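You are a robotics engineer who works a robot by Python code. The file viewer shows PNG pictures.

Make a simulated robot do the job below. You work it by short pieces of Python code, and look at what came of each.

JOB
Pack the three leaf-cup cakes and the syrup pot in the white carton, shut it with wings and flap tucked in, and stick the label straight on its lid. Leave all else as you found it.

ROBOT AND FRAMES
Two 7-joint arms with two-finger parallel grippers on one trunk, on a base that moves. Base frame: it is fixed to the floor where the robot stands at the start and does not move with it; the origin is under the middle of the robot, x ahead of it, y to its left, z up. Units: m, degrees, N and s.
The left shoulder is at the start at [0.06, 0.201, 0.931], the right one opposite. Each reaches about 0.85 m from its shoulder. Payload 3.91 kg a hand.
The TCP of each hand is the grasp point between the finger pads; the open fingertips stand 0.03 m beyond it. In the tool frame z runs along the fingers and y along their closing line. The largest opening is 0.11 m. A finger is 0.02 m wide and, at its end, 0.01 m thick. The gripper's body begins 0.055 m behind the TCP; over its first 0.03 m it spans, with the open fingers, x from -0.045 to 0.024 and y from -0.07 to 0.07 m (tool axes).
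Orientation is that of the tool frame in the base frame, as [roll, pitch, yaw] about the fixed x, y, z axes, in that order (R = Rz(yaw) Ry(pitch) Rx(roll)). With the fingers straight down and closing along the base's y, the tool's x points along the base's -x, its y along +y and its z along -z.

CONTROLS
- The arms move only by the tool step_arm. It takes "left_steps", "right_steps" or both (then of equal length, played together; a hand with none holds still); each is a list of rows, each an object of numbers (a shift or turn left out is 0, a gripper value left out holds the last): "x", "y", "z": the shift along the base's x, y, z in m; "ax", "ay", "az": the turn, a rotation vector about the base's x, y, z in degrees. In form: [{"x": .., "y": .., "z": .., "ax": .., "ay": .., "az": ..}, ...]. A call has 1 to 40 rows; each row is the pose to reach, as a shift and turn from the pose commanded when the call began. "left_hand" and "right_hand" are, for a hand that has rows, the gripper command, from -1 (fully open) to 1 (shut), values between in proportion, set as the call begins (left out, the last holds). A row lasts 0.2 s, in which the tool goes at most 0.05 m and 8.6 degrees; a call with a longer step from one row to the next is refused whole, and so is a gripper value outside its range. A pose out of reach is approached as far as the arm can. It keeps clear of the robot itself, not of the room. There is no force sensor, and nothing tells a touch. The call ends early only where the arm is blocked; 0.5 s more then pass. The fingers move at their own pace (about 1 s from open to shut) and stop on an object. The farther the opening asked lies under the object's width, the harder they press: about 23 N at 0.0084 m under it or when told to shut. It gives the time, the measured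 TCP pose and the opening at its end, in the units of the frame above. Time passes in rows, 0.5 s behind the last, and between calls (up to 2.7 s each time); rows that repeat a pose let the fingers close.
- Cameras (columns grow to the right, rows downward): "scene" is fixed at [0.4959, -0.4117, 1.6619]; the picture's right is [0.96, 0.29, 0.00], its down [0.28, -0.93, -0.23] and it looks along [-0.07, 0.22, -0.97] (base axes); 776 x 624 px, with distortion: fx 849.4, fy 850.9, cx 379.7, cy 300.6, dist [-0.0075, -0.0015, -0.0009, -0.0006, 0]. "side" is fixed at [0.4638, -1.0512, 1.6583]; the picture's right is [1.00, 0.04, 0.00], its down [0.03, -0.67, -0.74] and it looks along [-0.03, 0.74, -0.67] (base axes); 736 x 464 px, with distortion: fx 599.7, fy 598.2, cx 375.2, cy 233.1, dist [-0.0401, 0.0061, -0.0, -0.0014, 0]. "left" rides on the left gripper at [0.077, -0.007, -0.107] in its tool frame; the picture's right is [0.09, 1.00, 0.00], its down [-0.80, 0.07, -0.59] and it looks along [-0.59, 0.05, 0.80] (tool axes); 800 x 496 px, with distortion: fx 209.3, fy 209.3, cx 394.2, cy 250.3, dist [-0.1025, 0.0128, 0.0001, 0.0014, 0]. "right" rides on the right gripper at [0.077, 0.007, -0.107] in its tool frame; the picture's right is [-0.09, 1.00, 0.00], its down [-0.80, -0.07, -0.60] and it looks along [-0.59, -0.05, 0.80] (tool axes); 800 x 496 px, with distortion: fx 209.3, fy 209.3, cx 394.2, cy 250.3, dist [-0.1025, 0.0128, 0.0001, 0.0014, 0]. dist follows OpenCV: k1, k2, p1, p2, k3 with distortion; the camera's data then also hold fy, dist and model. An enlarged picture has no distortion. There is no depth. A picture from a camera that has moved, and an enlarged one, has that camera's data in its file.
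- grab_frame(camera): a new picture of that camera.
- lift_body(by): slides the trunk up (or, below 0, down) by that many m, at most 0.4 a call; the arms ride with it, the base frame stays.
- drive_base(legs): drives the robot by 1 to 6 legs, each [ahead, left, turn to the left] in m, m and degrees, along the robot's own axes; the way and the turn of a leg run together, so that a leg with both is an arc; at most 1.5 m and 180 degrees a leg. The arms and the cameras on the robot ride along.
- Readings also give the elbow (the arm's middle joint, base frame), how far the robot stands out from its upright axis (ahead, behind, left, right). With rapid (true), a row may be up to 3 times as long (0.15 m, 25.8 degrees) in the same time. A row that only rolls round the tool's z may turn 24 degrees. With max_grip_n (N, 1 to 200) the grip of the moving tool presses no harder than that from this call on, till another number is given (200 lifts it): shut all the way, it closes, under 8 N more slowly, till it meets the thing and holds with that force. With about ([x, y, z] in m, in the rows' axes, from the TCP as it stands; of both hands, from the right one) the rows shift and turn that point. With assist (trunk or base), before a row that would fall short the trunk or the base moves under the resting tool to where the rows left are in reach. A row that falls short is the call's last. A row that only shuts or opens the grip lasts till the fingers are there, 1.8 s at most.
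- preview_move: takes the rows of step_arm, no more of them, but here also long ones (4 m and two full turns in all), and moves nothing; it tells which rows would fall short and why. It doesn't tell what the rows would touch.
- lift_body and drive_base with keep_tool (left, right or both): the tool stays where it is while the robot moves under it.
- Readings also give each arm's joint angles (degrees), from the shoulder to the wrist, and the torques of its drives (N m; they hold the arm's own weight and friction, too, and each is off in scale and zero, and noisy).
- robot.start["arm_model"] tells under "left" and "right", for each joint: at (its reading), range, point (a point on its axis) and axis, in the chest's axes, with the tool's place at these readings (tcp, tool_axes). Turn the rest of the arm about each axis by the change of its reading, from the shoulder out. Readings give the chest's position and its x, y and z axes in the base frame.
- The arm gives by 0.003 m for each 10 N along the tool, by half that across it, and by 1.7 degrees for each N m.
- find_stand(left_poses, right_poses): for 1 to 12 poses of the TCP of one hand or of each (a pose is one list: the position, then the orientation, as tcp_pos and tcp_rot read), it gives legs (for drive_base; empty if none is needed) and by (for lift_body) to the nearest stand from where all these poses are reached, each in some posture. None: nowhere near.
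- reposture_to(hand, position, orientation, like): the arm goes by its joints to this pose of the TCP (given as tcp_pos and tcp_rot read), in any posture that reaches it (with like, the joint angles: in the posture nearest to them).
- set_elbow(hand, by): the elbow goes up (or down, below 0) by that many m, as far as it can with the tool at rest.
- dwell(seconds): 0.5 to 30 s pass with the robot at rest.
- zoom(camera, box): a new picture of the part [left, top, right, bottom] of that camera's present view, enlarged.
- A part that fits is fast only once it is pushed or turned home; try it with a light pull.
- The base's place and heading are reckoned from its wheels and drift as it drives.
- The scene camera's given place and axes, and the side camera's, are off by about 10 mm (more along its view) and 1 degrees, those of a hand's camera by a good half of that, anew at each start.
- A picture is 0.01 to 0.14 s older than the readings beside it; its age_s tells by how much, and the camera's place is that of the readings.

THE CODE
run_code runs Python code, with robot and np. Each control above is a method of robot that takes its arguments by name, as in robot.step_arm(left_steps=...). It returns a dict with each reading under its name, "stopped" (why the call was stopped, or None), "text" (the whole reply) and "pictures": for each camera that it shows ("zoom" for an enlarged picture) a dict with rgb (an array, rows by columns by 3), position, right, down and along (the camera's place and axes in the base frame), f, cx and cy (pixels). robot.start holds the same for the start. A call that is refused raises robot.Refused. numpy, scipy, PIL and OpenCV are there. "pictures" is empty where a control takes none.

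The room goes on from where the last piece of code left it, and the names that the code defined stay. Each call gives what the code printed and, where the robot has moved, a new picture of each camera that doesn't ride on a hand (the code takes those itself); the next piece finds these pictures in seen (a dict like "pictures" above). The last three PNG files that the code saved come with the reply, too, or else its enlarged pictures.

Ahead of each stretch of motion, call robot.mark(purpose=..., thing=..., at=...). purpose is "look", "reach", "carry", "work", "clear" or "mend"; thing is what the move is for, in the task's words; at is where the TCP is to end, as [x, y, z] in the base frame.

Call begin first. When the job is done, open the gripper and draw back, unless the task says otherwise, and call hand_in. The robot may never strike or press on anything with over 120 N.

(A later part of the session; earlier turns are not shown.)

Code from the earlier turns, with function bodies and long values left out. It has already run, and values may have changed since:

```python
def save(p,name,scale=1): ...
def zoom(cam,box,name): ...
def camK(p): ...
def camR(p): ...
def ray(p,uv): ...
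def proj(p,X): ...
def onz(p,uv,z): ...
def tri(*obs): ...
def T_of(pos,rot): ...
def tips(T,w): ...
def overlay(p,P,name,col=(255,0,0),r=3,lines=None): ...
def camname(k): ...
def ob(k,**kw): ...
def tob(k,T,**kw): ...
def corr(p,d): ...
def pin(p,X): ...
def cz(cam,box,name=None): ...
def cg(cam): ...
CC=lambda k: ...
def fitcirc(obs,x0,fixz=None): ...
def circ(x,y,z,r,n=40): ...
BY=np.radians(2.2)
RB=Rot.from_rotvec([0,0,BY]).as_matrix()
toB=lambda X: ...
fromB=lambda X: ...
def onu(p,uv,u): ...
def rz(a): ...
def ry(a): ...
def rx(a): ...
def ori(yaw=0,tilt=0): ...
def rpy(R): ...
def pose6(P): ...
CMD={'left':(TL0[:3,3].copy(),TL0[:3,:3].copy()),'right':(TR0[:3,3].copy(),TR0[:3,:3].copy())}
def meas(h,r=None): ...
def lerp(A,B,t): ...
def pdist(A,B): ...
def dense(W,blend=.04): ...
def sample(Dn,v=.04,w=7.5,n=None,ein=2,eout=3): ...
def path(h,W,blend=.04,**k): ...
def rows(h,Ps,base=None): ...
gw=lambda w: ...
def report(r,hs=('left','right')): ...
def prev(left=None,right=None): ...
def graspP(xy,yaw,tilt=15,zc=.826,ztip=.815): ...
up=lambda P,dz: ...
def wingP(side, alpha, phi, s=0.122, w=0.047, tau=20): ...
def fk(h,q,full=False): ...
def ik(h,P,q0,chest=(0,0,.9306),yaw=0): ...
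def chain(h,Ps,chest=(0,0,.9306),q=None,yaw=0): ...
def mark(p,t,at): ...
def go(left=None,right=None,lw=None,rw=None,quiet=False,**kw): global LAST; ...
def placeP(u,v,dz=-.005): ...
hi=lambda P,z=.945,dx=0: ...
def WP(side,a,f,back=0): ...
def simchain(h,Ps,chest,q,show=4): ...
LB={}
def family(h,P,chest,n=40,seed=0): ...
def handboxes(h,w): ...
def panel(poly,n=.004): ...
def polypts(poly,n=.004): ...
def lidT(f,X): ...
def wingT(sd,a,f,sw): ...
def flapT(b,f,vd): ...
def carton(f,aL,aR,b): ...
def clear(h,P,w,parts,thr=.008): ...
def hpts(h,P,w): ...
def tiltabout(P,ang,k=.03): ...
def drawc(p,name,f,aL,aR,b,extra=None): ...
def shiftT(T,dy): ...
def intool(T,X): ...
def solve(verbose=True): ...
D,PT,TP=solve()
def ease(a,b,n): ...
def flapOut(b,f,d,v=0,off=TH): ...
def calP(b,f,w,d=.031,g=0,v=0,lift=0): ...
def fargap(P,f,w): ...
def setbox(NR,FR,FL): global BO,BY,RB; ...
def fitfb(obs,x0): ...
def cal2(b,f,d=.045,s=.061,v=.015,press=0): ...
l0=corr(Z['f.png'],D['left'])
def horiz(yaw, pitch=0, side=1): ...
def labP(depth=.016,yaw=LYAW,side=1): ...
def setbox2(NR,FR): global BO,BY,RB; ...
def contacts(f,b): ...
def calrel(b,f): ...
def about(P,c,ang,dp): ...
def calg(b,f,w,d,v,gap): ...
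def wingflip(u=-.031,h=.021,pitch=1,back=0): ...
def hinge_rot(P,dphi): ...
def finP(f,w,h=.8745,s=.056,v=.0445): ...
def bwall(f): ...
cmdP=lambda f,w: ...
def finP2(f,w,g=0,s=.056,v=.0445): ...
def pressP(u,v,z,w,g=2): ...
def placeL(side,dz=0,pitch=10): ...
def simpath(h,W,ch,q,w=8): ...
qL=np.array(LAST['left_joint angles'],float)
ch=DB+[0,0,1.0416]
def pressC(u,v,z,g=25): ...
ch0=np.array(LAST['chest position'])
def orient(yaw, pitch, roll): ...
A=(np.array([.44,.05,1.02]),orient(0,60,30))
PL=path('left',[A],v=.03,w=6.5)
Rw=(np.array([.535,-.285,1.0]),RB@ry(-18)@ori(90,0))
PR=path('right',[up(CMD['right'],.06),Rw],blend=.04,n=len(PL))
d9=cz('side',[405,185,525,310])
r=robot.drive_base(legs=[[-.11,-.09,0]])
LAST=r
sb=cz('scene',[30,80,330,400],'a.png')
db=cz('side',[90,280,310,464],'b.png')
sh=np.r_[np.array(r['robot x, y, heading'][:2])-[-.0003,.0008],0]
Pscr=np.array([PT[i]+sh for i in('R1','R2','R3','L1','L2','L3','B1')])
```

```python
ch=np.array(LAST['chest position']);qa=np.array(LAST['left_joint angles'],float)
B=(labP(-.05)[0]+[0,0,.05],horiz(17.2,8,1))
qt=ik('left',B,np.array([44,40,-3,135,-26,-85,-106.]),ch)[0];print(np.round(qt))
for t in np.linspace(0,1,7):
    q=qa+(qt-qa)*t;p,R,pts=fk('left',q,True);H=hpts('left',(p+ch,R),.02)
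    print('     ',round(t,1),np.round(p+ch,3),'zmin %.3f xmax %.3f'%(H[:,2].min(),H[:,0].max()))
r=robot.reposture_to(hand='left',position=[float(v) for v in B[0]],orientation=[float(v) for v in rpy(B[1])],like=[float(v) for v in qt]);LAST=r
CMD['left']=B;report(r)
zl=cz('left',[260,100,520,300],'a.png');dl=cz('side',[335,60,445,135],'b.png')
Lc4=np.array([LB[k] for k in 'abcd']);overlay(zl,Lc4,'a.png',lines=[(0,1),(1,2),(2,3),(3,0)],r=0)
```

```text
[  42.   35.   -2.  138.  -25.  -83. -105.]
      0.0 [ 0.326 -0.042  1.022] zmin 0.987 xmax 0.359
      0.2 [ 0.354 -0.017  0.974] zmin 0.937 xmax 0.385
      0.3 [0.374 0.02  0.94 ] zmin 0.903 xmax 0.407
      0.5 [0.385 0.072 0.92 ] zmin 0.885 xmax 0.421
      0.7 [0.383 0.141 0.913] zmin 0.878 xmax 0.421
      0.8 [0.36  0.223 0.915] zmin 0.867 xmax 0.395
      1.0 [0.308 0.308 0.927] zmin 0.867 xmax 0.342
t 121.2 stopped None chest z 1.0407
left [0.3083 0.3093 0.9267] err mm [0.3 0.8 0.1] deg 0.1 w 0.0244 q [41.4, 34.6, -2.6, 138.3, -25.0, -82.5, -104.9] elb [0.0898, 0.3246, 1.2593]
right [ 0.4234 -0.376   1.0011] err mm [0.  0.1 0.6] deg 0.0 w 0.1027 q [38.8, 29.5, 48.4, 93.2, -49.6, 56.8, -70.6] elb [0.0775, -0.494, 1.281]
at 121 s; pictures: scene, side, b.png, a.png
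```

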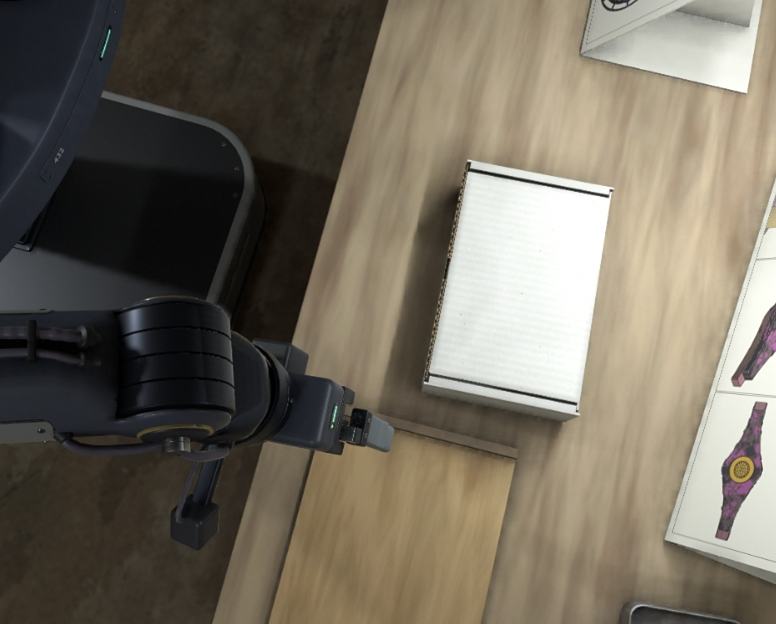

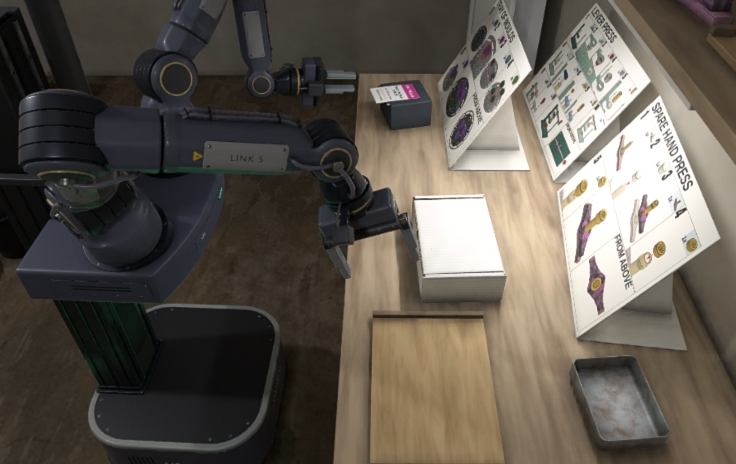

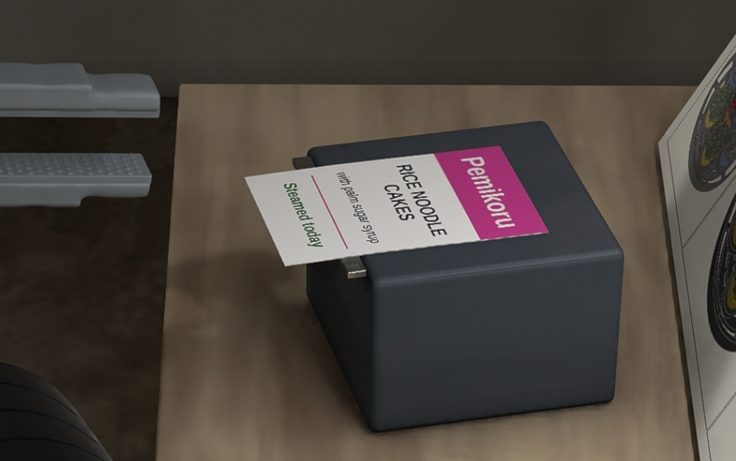

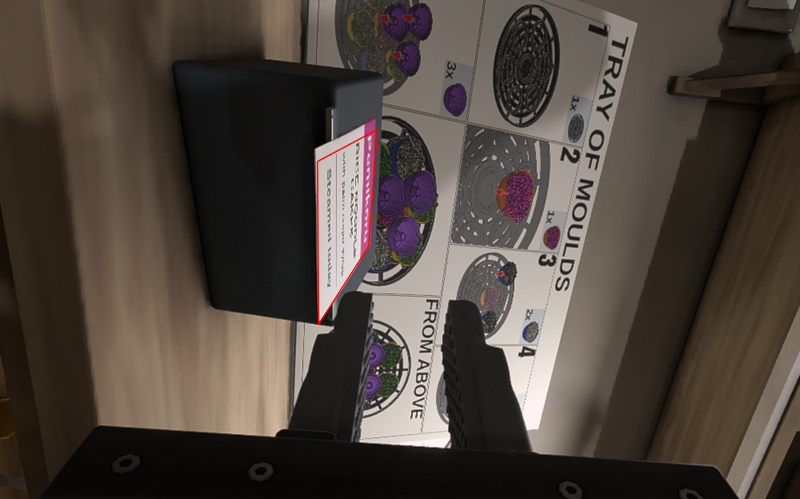

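```python
zl2=cz('left',[325,130,405,240],'a.png')
for n,(u1,u2,u3) in dict(a=((406,127),(285,266),(318,324)),b=((642,87),(245,178),(315,148)),c=((451,357),(500,146),(375,121)),d=((264,382),(549,233),(370,243))).items():
    X,e=tri((l0,u1),(dl,u2),(zl,u3));LB[n]=X;print(n,X,e, tri((dl,u2),(zl,u3)))
LN=(LB['a']+LB['b'])/2;ax=(LB['c']+LB['d'])/2-LN;print(LN,np.linalg.norm(ax),np.degrees(np.arctan2(ax[1],ax[0])),np.linalg.norm(LB['a']-LB['b']),np.degrees(np.arctan2(*(LB['b']-LB['a'])[1::-1]))-90)
for uv in((347,273),(294,158),(373,283)): print(rz(-17).T.T@(onz(dl,uv,.877)-LN))
print(rz(-17)@(tri((dl,(377,431)),(zl,(213,306)))[0]-LN),rz(-17)@(tri((dl,(349,275)),(zl,(327,320)))[0]-LN))
```

```text
a [0.3947 0.2968 0.8759] [0.0008 0.0008 0.    ] (array([0.3954, 0.2968, 0.876 ]), array([0.0003, 0.0003]))
b [0.3744 0.3714 0.8753] [0.0011 0.0004 0.0009] (array([0.3749, 0.3717, 0.8756]), array([0.0004, 0.0004]))
c [0.4835 0.4014 0.8767] [0.0011 0.001  0.0002] (array([0.4844, 0.4015, 0.8769]), array([0.0001, 0.0001]))
d [0.5043 0.3303 0.8756] [0.0016 0.0009 0.0013] (array([0.5053, 0.3304, 0.8761]), array([0.0006, 0.0006]))
[0.3846 0.3341 0.8756] 0.11384233228240768 16.206365237563627 0.07729468205208744 15.237333644386638
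[ 0.0227 -0.0519  0.0014]
[0.0256 0.0473 0.0014]
[ 0.0309 -0.0623  0.0014]
[ 0.0349 -0.0585 -0.0733] [ 0.0238 -0.0497 -0.0019]
at 121 s; pictures: a.png
```

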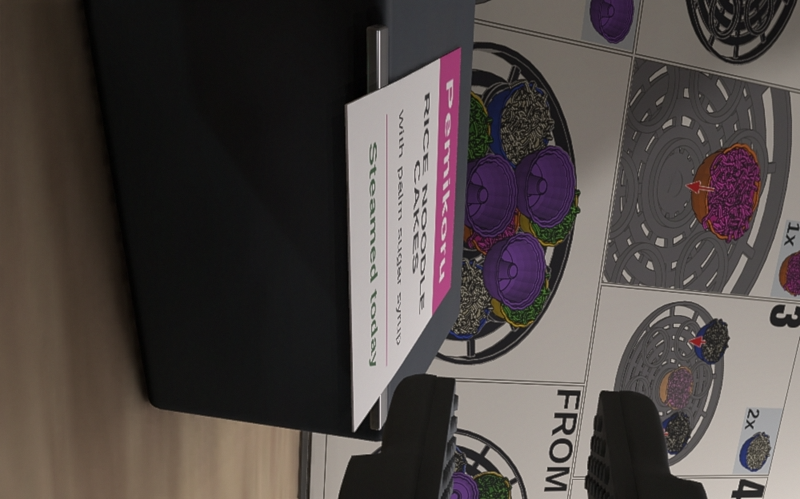

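```python
LN=np.array([.385,.3341,.8757]);LYAW=16.0
def labP(depth=.016,side=1):
    R=horiz(LYAW,0,side);tip=LN+rz(LYAW)@[depth,0,0];return tip-.03*R[:,2],R
PL=path('left',[labP(-.022),labP()],blend=.015,v=.018,ein=1,eout=2)
prev(left=PL)
mark('reach','label',labP()[0])
go(left=PL)
zl2=cz('left',[340,170,450,290],'a.png');dl=cz('side',[345,65,445,135],'b.png')
```

```text
every row is in reach
t 123.0 stopped None chest z 1.0412
left [0.3721 0.3314 0.8766] err mm [0.6 1.2 0.9] deg 0.4 w 0.0244 q [42.4, 51.3, -0.5, 120.4, -27.4, -88.2, -105.3] elb [0.1397, 0.35, 1.1789]
at 123 s; pictures: scene, side, a.png, b.png
```

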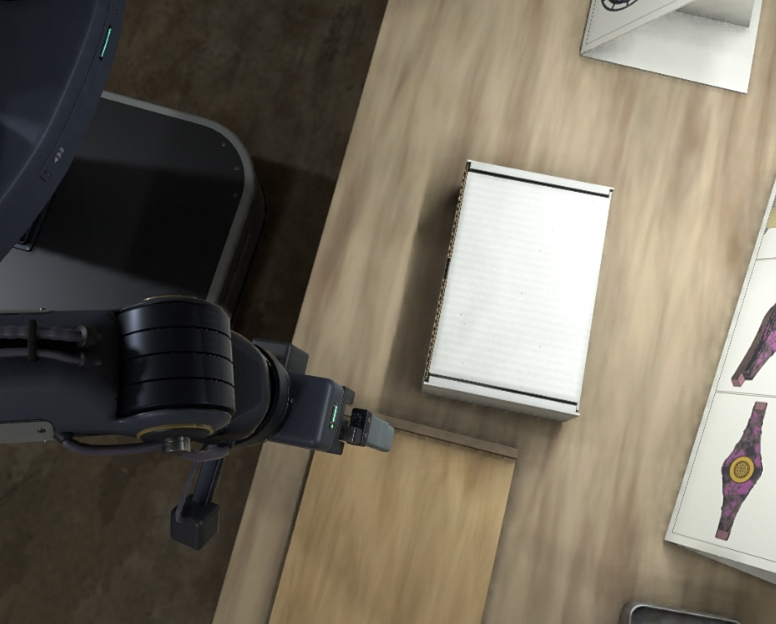

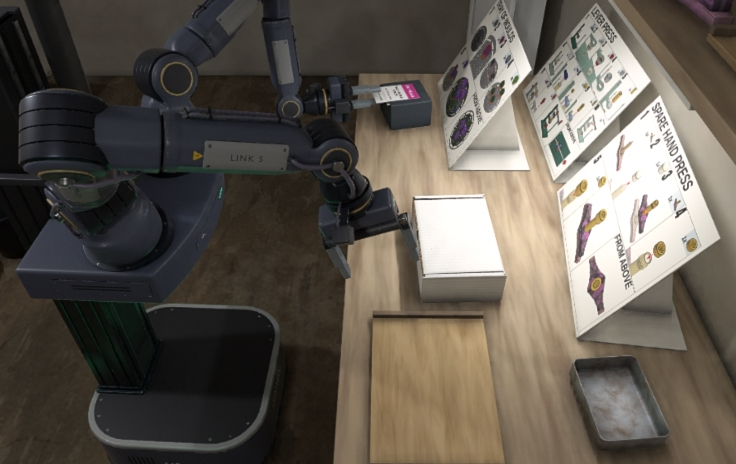

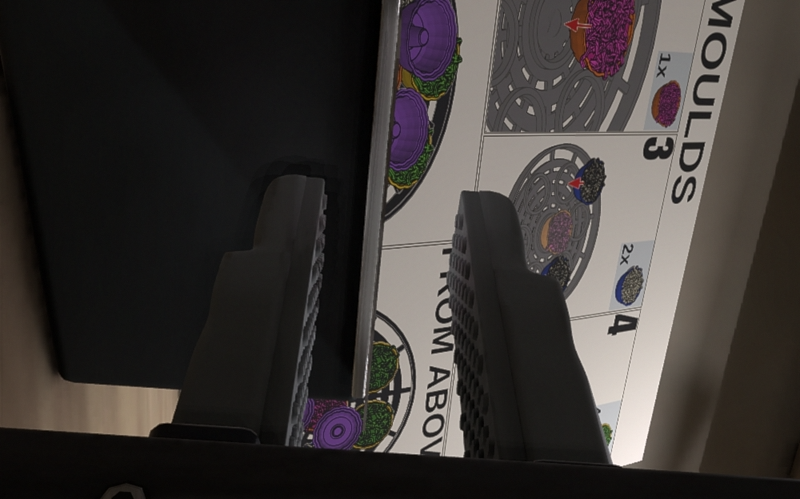

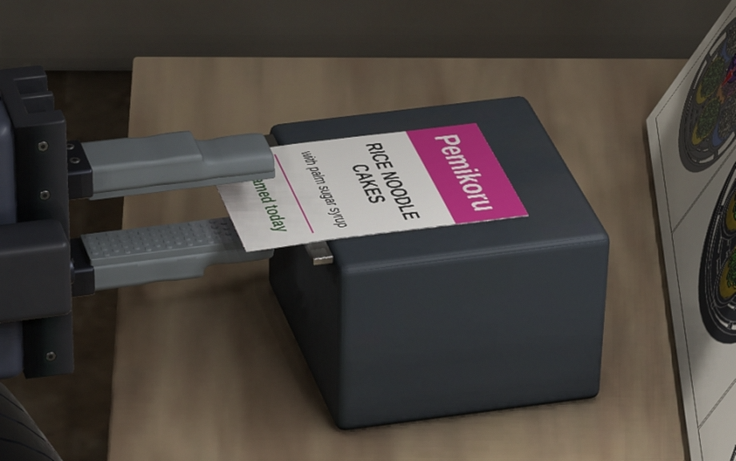

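```python
go(left=[up(CMD['left'],-.001)],lw=0,max_grip_n=15)
dl=cz('side',[345,65,445,135],'a.png')
Lc=CMD['left'];Pp=(Lc[0]-.015*Lc[1][:,2]+[0,0,.03],Lc[1])
mark('carry','label',placeL(1)[0])
go(left=path('left',[Pp],v=.009,ein=1,eout=1))
dl=cz('side',[335,55,445,135],'b.png');zl2=cz('left',[300,100,500,290],'c.png')
```

```text
t 124.0 stopped None chest z 1.0412
left [0.37   0.3294 0.8756] err mm [-1.5 -0.8  0.9] deg 0.4 w 0.0005 q [42.4, 51.4, -0.5, 120.4, -27.3, -88.3, -105.3] elb [0.1409, 0.3485, 1.1771]
t 125.4 stopped None chest z 1.0412
left [0.3566 0.3265 0.9044] err mm [-0.5  0.4 -0.3] deg 0.4 w 0.0005 q [41.9, 45.5, -0.7, 125.8, -27.0, -87.7, -105.0] elb [0.1255, 0.3419, 1.2106]
at 125 s; pictures: scene, side, a.png, b.png, c.png
```

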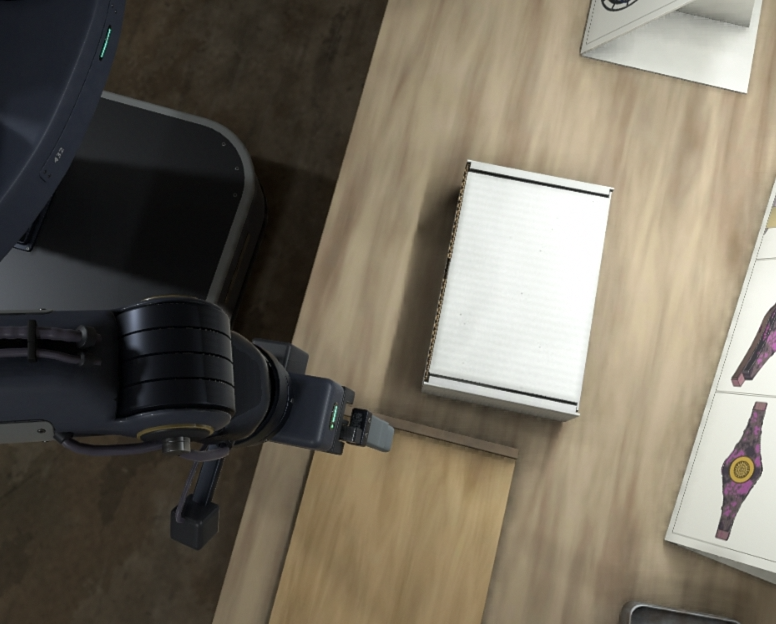

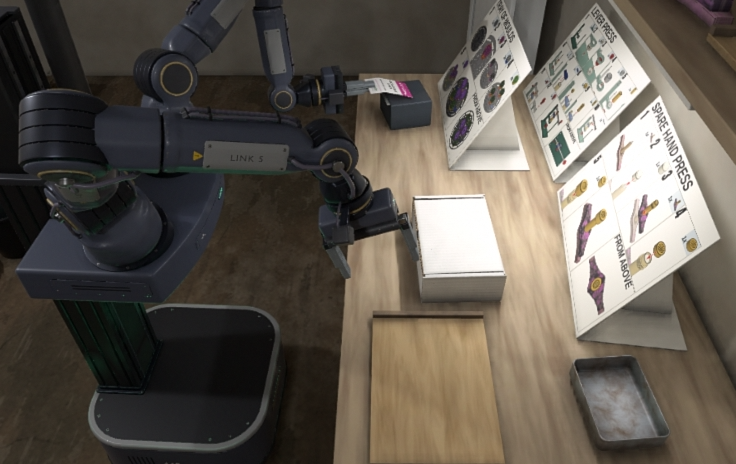

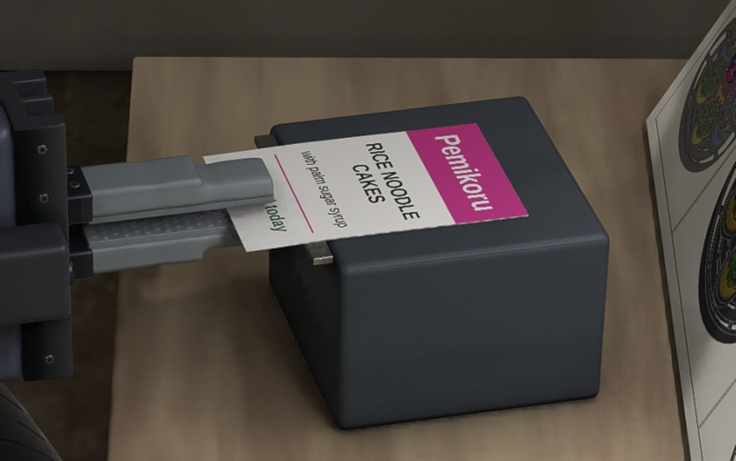

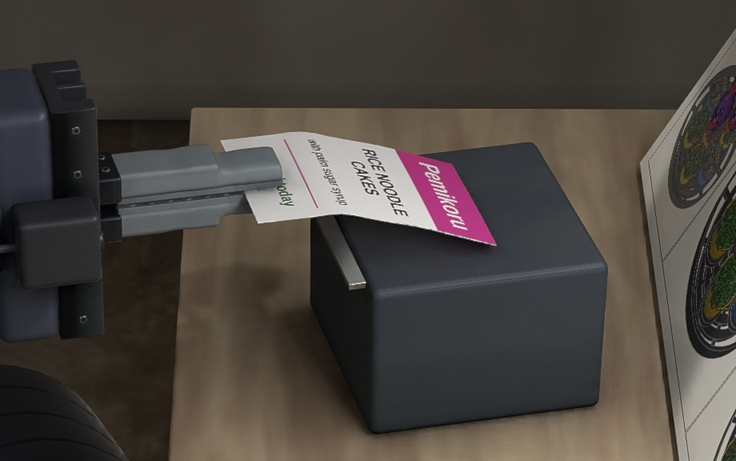

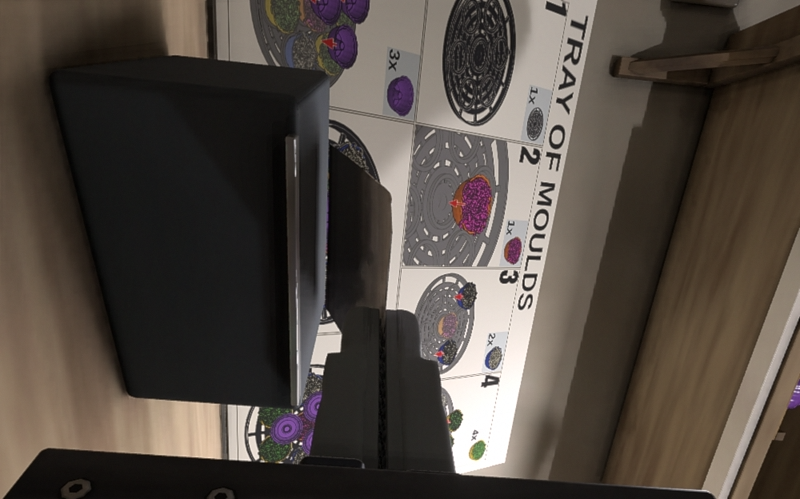

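```python
def labelP(ut,zt,pitch=12,v=0,dyaw=0):
    R=horiz(np.degrees(BY)+dyaw,pitch,1);return fromB([ut,v,zt])-.03*R[:,2],R
Pa=labelP(-.039,.935,10)
W=[(CMD['left'][0]+[.0,-.03,.05],CMD['left'][1]),(Pa[0]+[-.02,.06,.025],lerp(CMD['left'],Pa,.85)[1]),Pa]
PL=path('left',W,blend=.04,v=.034,eout=4,ein=2)
prev(left=PL)
Q=simchain('left',PL,np.array(LAST['chest position']),np.array(LAST['left_joint angles'],float),6)
Rp=hpts('right',meas('right'),.103);print(clear('left',Pa,0,{'R':Rp},.15)[:3])
go(left=PL)
s9=cz('scene',[415,150,625,420],'a.png');d9=cz('side',[395,175,525,310],'b.png');zl2=cz('left',[300,100,500,290],'c.png')
```

```text
every row is in reach
left maxerr 0.0 max step [4. 3. 3. 6. 6. 2. 3.]
    0 [  41.   44.   -0.  127.  -27.  -88. -105.] [0.13 0.34 1.21] [0.16 0.26 0.91]
    6 [  20.   45.   14.  133.    3.  -89. -120.] [0.17 0.27 1.24] [0.2  0.11 0.97]
    12 [  -2.   59.   27.  114.   26.  -88. -135.] [0.24 0.16 1.21] [ 0.25 -0.06  0.99]
    18 [ -16.   74.   30.   88.   33.  -81. -145.] [0.26 0.06 1.16] [ 0.3  -0.19  0.98]
    19 [ -16.   75.   30.   87.   33.  -80. -146.] [0.26 0.05 1.16] [ 0.3  -0.2   0.98]
[('R', 'body', 126.4), ('R', 'bulge', 126.0), ('R', 'wrist', 116.1)]
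t 129.9 stopped None chest z 1.0398
left [ 0.5043 -0.1831  0.9402] err mm [ 0.4 -1.5 -0. ] deg 0.1 w 0.0005 q [-16.7, 74.5, 29.8, 86.9, 32.9, -80.6, -145.4] elb [0.2599, 0.0531, 1.1581]
at 130 s; pictures: scene, side, a.png, b.png, c.png
```

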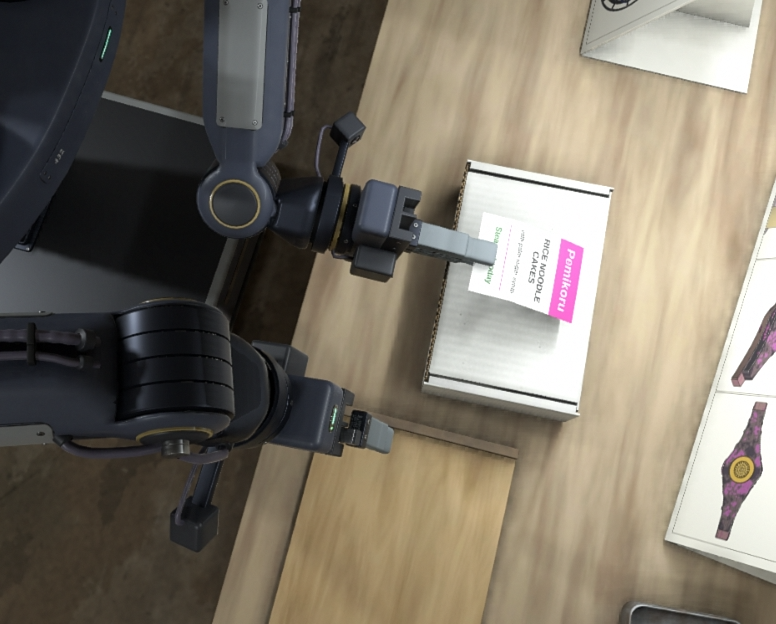

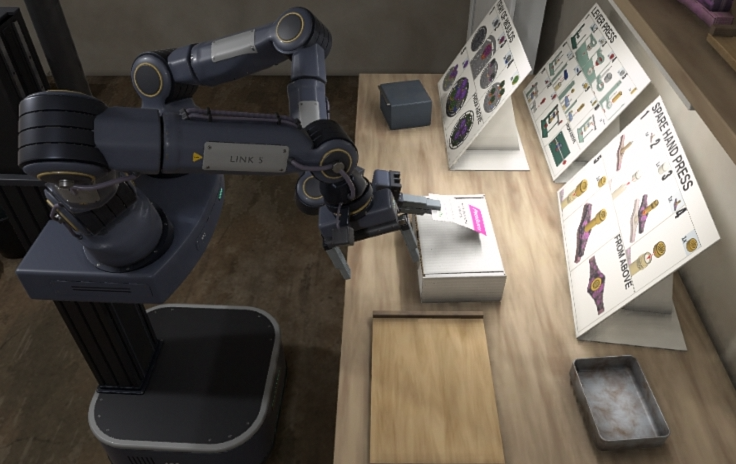

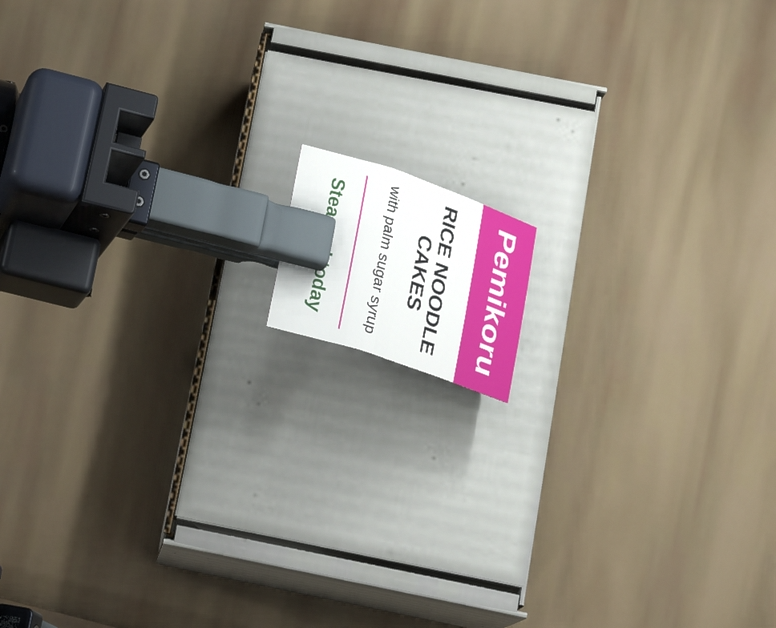

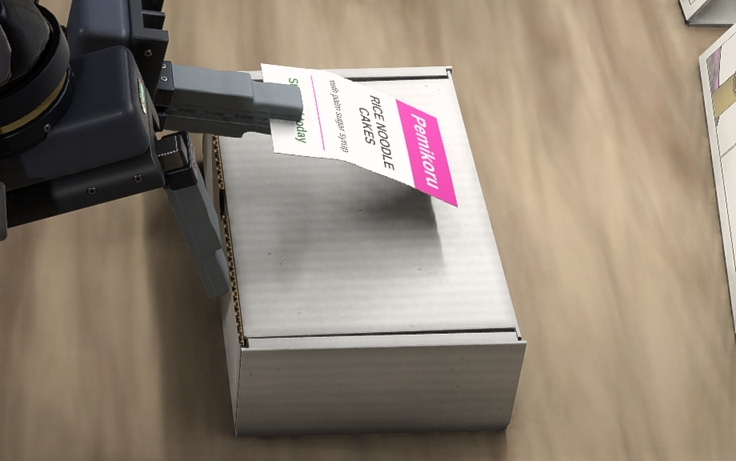

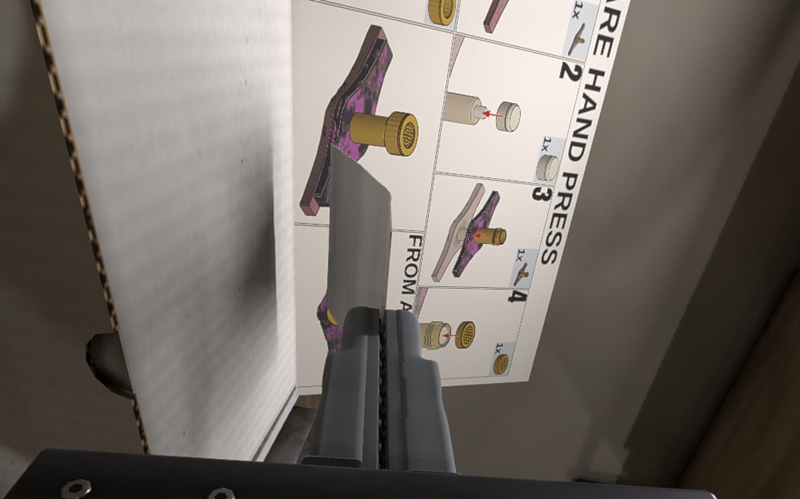

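```python
cn={}
for n,(a,b) in dict(NLt=((266,24),None),FLt=((607,89),(452,66)),FRt=((526,614),(526,343)),NRt=((163,541),(240,349))).items():
    cn[n]=onz(s9,a,.870);print(n,toB(cn[n]),None if b is None else toB(tri((s9,a),(d9,b))[0]))
yaw=np.mean([np.arctan2(*(cn['NLt']-cn['NRt'])[1::-1])-np.pi/2,np.arctan2(*(cn['FLt']-cn['FRt'])[1::-1])-np.pi/2,np.arctan2(*(cn['FLt']-cn['NLt'])[1::-1]),np.arctan2(*(cn['FRt']-cn['NRt'])[1::-1])])
BY=yaw;RB=rz(np.degrees(BY));BO=np.r_[np.mean(list(cn.values()),0)[:2],0];print(BO,np.degrees(BY))
lc={}
for n,(a,b) in dict(nl=((302,145),(261,64)),nr=((267,326),(274,152)),fl=((536,228),(425,112)),fr=((508,403),(458,208)),kr=((365,350),(341,161)),kl=((395,170),(326,71))).items():
    X,e=tri((s9,a),(d9,b));lc[n]=toB(X);print(n,lc[n],e)
ang=lambda d:np.degrees(np.arctan2(d[1],d[0]))
print('near edge',ang(lc['nl']-lc['nr'])-90,'far edge',ang(lc['fl']-lc['fr'])-90,'sides',ang(lc['fl']-lc['nl']),ang(lc['fr']-lc['nr']))
m=meas('left');print('fingertip',toB(m[0]+.03*m[1][:,2]))
```

```text
NLt [-0.0755  0.1153  0.87  ] None
FLt [0.0753 0.116  0.87  ] [0.0752 0.1155 0.8712]
FRt [ 0.0755 -0.1166  0.87  ] [ 0.0759 -0.1164  0.8688]
NRt [-0.0757 -0.1176  0.87  ] [-0.076  -0.1176  0.8706]
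[ 0.5722 -0.1768  0.    ] 4.710361398078976
nl [-0.0536  0.0398  0.9372] [0. 0.]
nr [-0.0541 -0.0358  0.9374] [0.0001 0.0001]
fl [0.046  0.0373 0.9013] [0.003 0.003]
fr [ 0.0502 -0.0362  0.8936] [0.0001 0.0001]
kr [-0.0159 -0.0353  0.9293] [0.0016 0.0016]
kl [-0.0158  0.0391  0.9316] [0.0007 0.0007]
near edge -0.40493045630809377 far edge 3.326829624708523 sides -1.4450041492998502 -0.20412582555748718
fingertip [-0.0386 -0.0007  0.935 ]
at 130 s; pictures: none, as the robot has not moved
```

```python
errL=meas('left')[0]-CMD['left'][0];print(errL)
def lay(zt,pitch):
    h=zt+.0155*np.sin(np.radians(pitch))-.8705;L=np.interp(h,[.015,.044],[.1138,.1127])
    un=.058-np.sqrt(L*L-min(h,.044)**2)
    P=labelP(un+.0153*np.cos(np.radians(pitch)),zt,pitch,v=-.0022,dyaw=.3);return P[0]-errL*.7,P[1]
PL=[lerp(CMD['left'],lay(.914,10),t) for t in(.12,.35,.6,.82,1)]+[lay(z,p) for z,p in((.909,10.5),(.904,11),(.899,11.7),(.894,12.4),(.890,13),(.8865,13.5),(.884,13.8),(.883,14))]
def pressC(u,v,z,g=16):
    R=RB@ry(-g)@ori(90,0);return fromB([u,v,z])-R@[0,.008,.03],R
Rh=pressC(.040,0,.895)
PR=path('right',[(pressC(.04,-.04,.975)),Rh],blend=.05,n=len(PL))
print([round(min([x[2] for x in clear('left',a,0,{'R':hpts('right',b,.103 if i<6 else .0)},.2)]+[200])) for i,(a,b) in enumerate(zip(PL,PR))])
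print([np.round(toB(b[0]),3) for b in PR])
print(clear('left',PL[-1],0.006,{k:v for k,v in carton(-.5,90,90,90).items() if k in('rim','lid')},.012))
prev(PL,PR+[pressC(.04,0,.868)])
```

```text
[ 0.0004 -0.0015 -0.    ]
[112, 106, 93, 75, 58, 55, 59, 66, 74, 70, 65, 62, 60]
[array([-0.156, -0.18 ,  1.001]), array([-0.139, -0.168,  1.001]), array([-0.114, -0.15 ,  1.002]), array([-0.089, -0.132,  1.003]), array([-0.064, -0.114,  1.003]), array([-0.038, -0.096,  1.004]), array([-0.013, -0.078,  1.005]), array([ 0.012, -0.059,  1.004]), array([ 0.032, -0.039,  0.992]), array([ 0.039, -0.021,  0.968]), array([ 0.039, -0.01 ,  0.947]), array([ 0.039, -0.003,  0.933]), array([0.039, 0.   , 0.926])]
[('lid', 'tip-', 2.3), ('lid', 'fin-', 4.3), ('rim', 'tip-', 9.2), ('rim', 'fin-', 4.8)]
every row is in reach
at 130 s; pictures: scene, side
```

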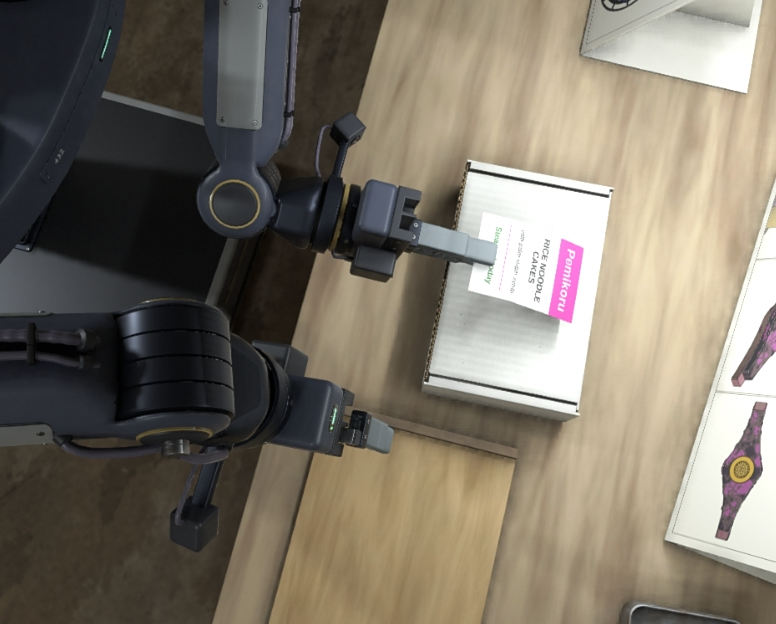

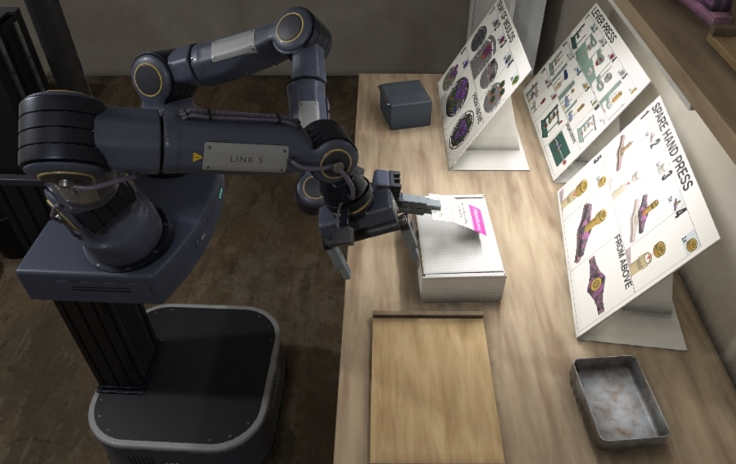

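```python
mark('carry','label',PL[-1][0])
go(PL,PR,rw=0)
zr=cz('right',[270,130,540,310],'a.png');d9=cz('side',[395,175,525,310],'b.png');zl2=cz('left',[300,100,500,290],'c.png')
tgt=fromB([[-.056,-.038,.8695],[.058,-.038,.871],[.058,.038,.871],[-.056,.038,.8695]])
overlay(zr,tgt,'a.png',lines=[(0,1),(1,2),(2,3),(3,0)],r=0);overlay(d9,tgt,'b.png',lines=[(0,1),(1,2),(2,3),(3,0)],r=0)
```

```text
t 133.6 stopped None chest z 1.0429
left [ 0.5054 -0.1844  0.8901] err mm [ 1.9 -0.6 -0.2] deg 0.3 w 0.0005 q [-16.0, 80.0, 29.0, 83.8, 33.0, -79.4, -144.2] elb [0.2648, 0.0414, 1.1283]
right [ 0.6101 -0.1767  0.9259] err mm [-1.4 -3.1 -0.1] deg 0.3 w 0.0001 q [-2.1, 72.8, 38.3, 35.6, -61.8, 72.2, -67.6] elb [0.2719, -0.3155, 1.14]
at 134 s; pictures: scene, side, c.png, a.png, b.png
```

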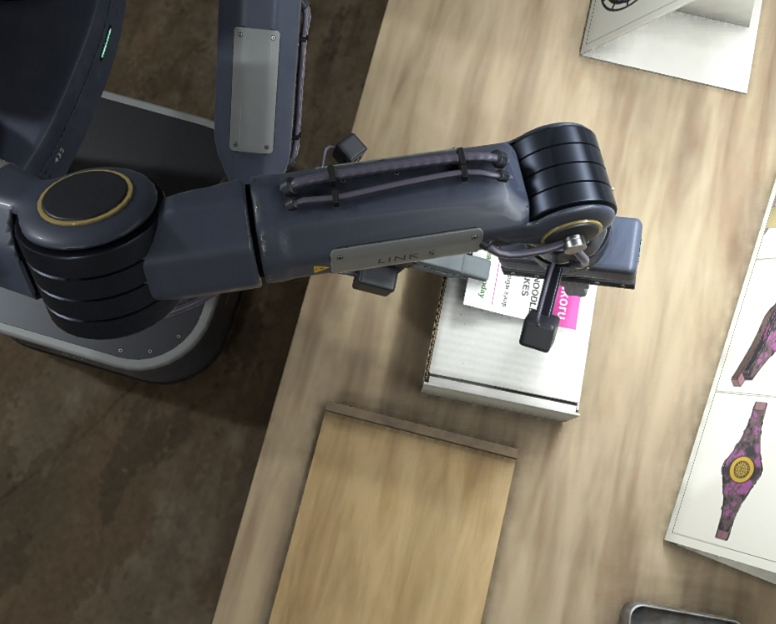

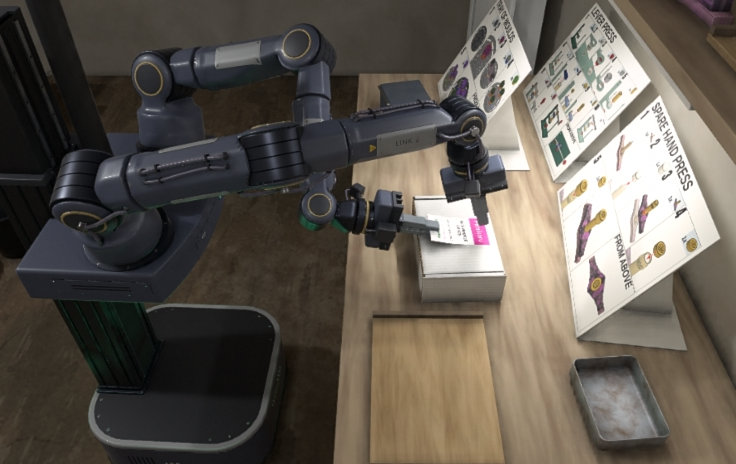

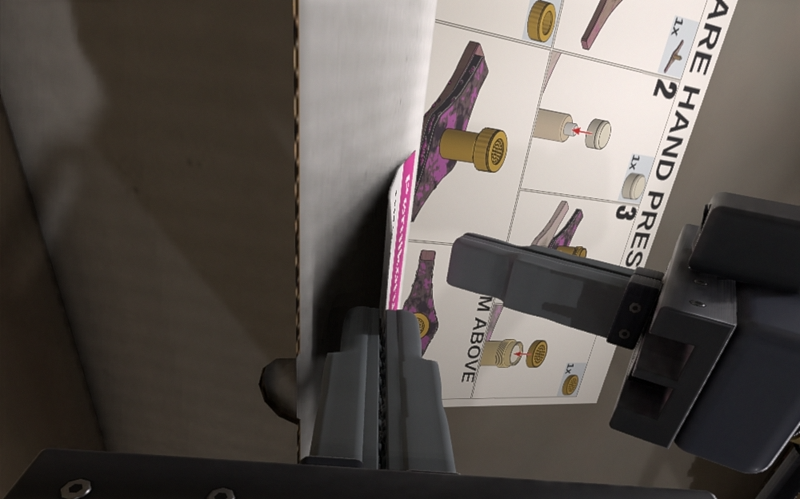

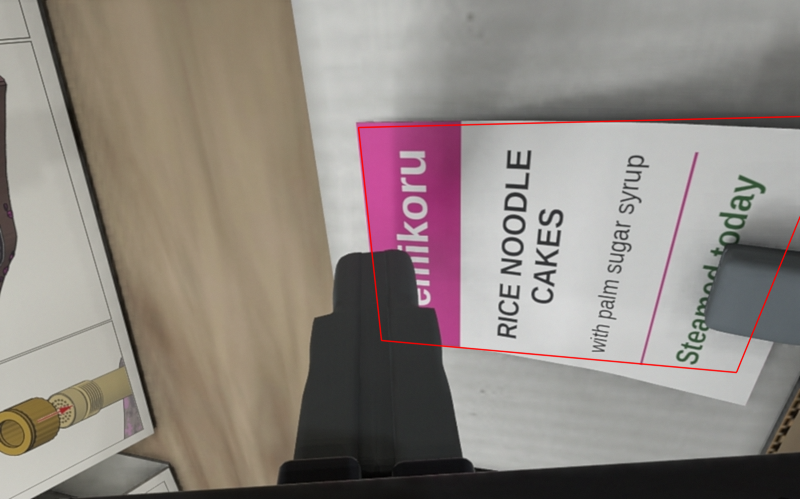

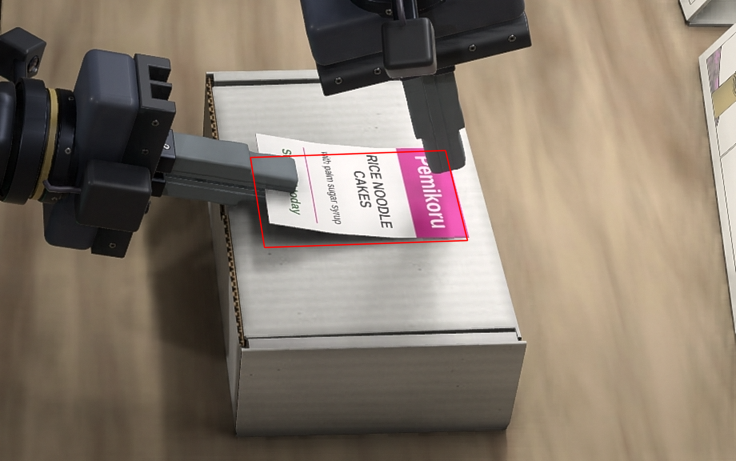

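```python
CMD['right']=(CMD['right'][0]+[-.001,-.002,0],CMD['right'][1])
Pp=pressC(.040,0,.8680)
mark('work','label',Pp[0])
go(right=path('right',[Pp],v=.011,ein=0,eout=3))
print(LAST['right_joint torques']);m=meas('right');print('tip',toB(m[0]+m[1]@[0,.008,.03]))
zr=cz('right',[290,130,580,310]);overlay(zr,tgt,'a.png',lines=[(0,1),(1,2),(2,3),(3,0)],r=0)
Lc=CMD['left']
mark('clear','label',Lc[0]-.06*Lc[1][:,2])
go(left=[up(Lc,.001)],lw=.007)
zl2=cz('left',[320,150,480,290],'b.png');d9=cz('side',[395,185,515,290],'c.png')
```

```text
t 134.6 stopped None chest z 1.043
right [ 0.6113 -0.1732  0.9019] err mm [-0.2  0.4  2.9] deg 0.3 w 0.0001 q [-1.6, 74.6, 37.3, 36.3, -62.1, 69.7, -66.8] elb [0.2742, -0.314, 1.1314]
[-6.05, -17.83, 2.04, -2.61, -0.07, -0.41, 0.04]
tip [0.0399 0.0003 0.8709]
t 136.1 stopped None chest z 1.0429
left [ 0.5025 -0.1833  0.8921] err mm [-1.   0.5  0.8] deg 0.3 w 0.0072 q [-15.8, 79.7, 29.0, 84.2, 33.0, -79.3, -144.1] elb [0.2668, 0.0465, 1.1304]
at 136 s; pictures: scene, side, a.png, b.png, c.png
```

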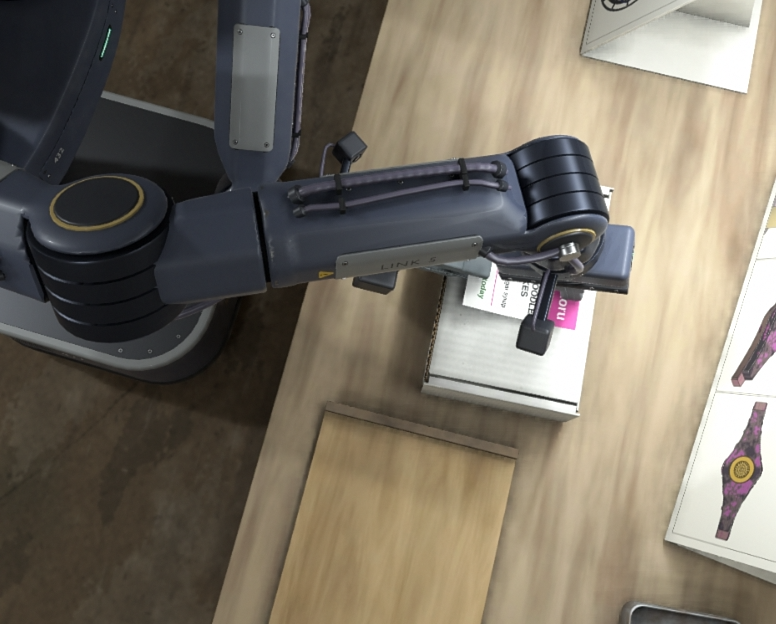

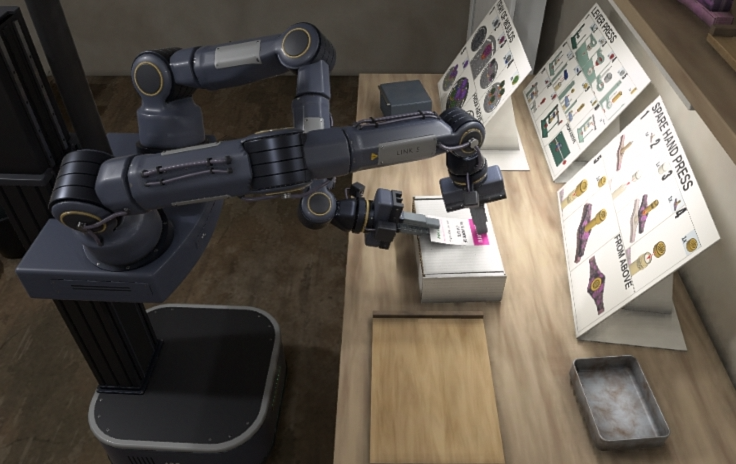

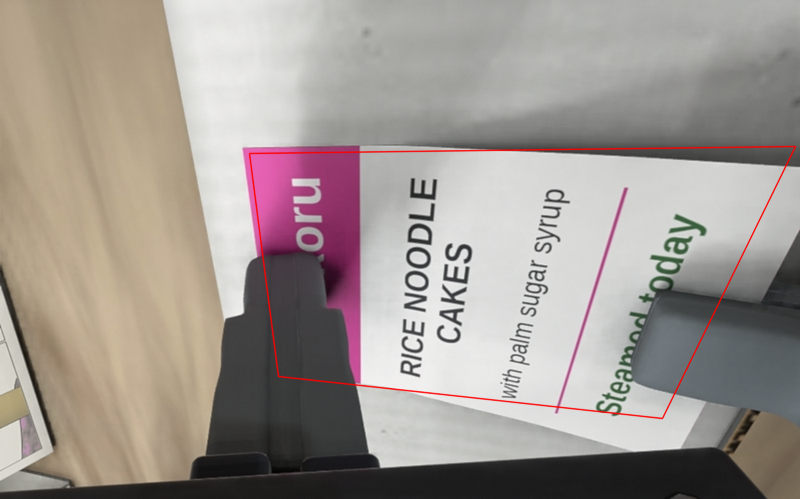

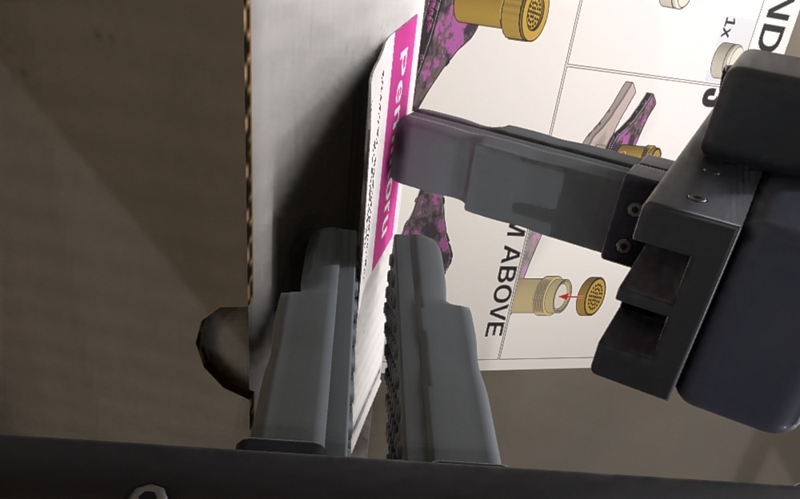

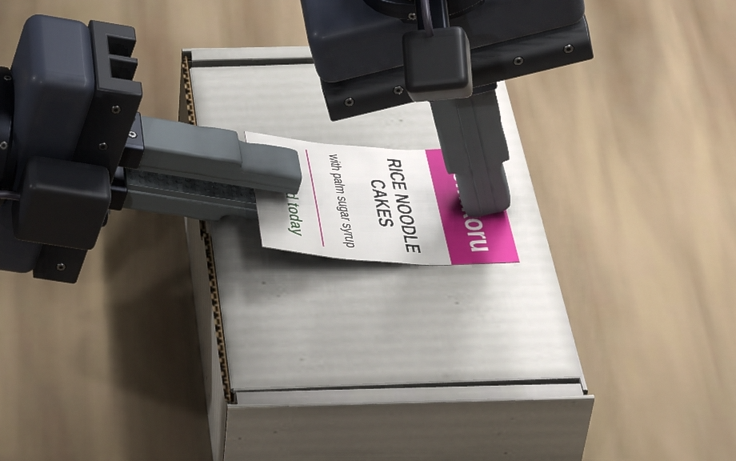

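```python
Lc=CMD['left'];a1=(Lc[0]-.05*Lc[1][:,2],Lc[1])
go(left=path('left',[a1],v=.014,ein=2,eout=1))
zr=cz('right',[290,130,580,310]);overlay(zr,tgt,'a.png',lines=[(0,1),(1,2),(2,3),(3,0)],r=0)
zl2=cz('left',[300,130,480,290],'b.png');d9=cz('side',[395,185,515,290],'c.png')
```

```text
t 137.7 stopped None chest z 1.0412
left [ 0.4544 -0.1884  0.9037] err mm [-0.8 -0.4  0.3] deg 0.1 w 0.0072 q [-17.6, 77.3, 31.0, 92.9, 35.5, -86.7, -141.9] elb [0.2598, 0.0399, 1.1453]
at 138 s; pictures: scene, side, a.png, b.png, c.png
```

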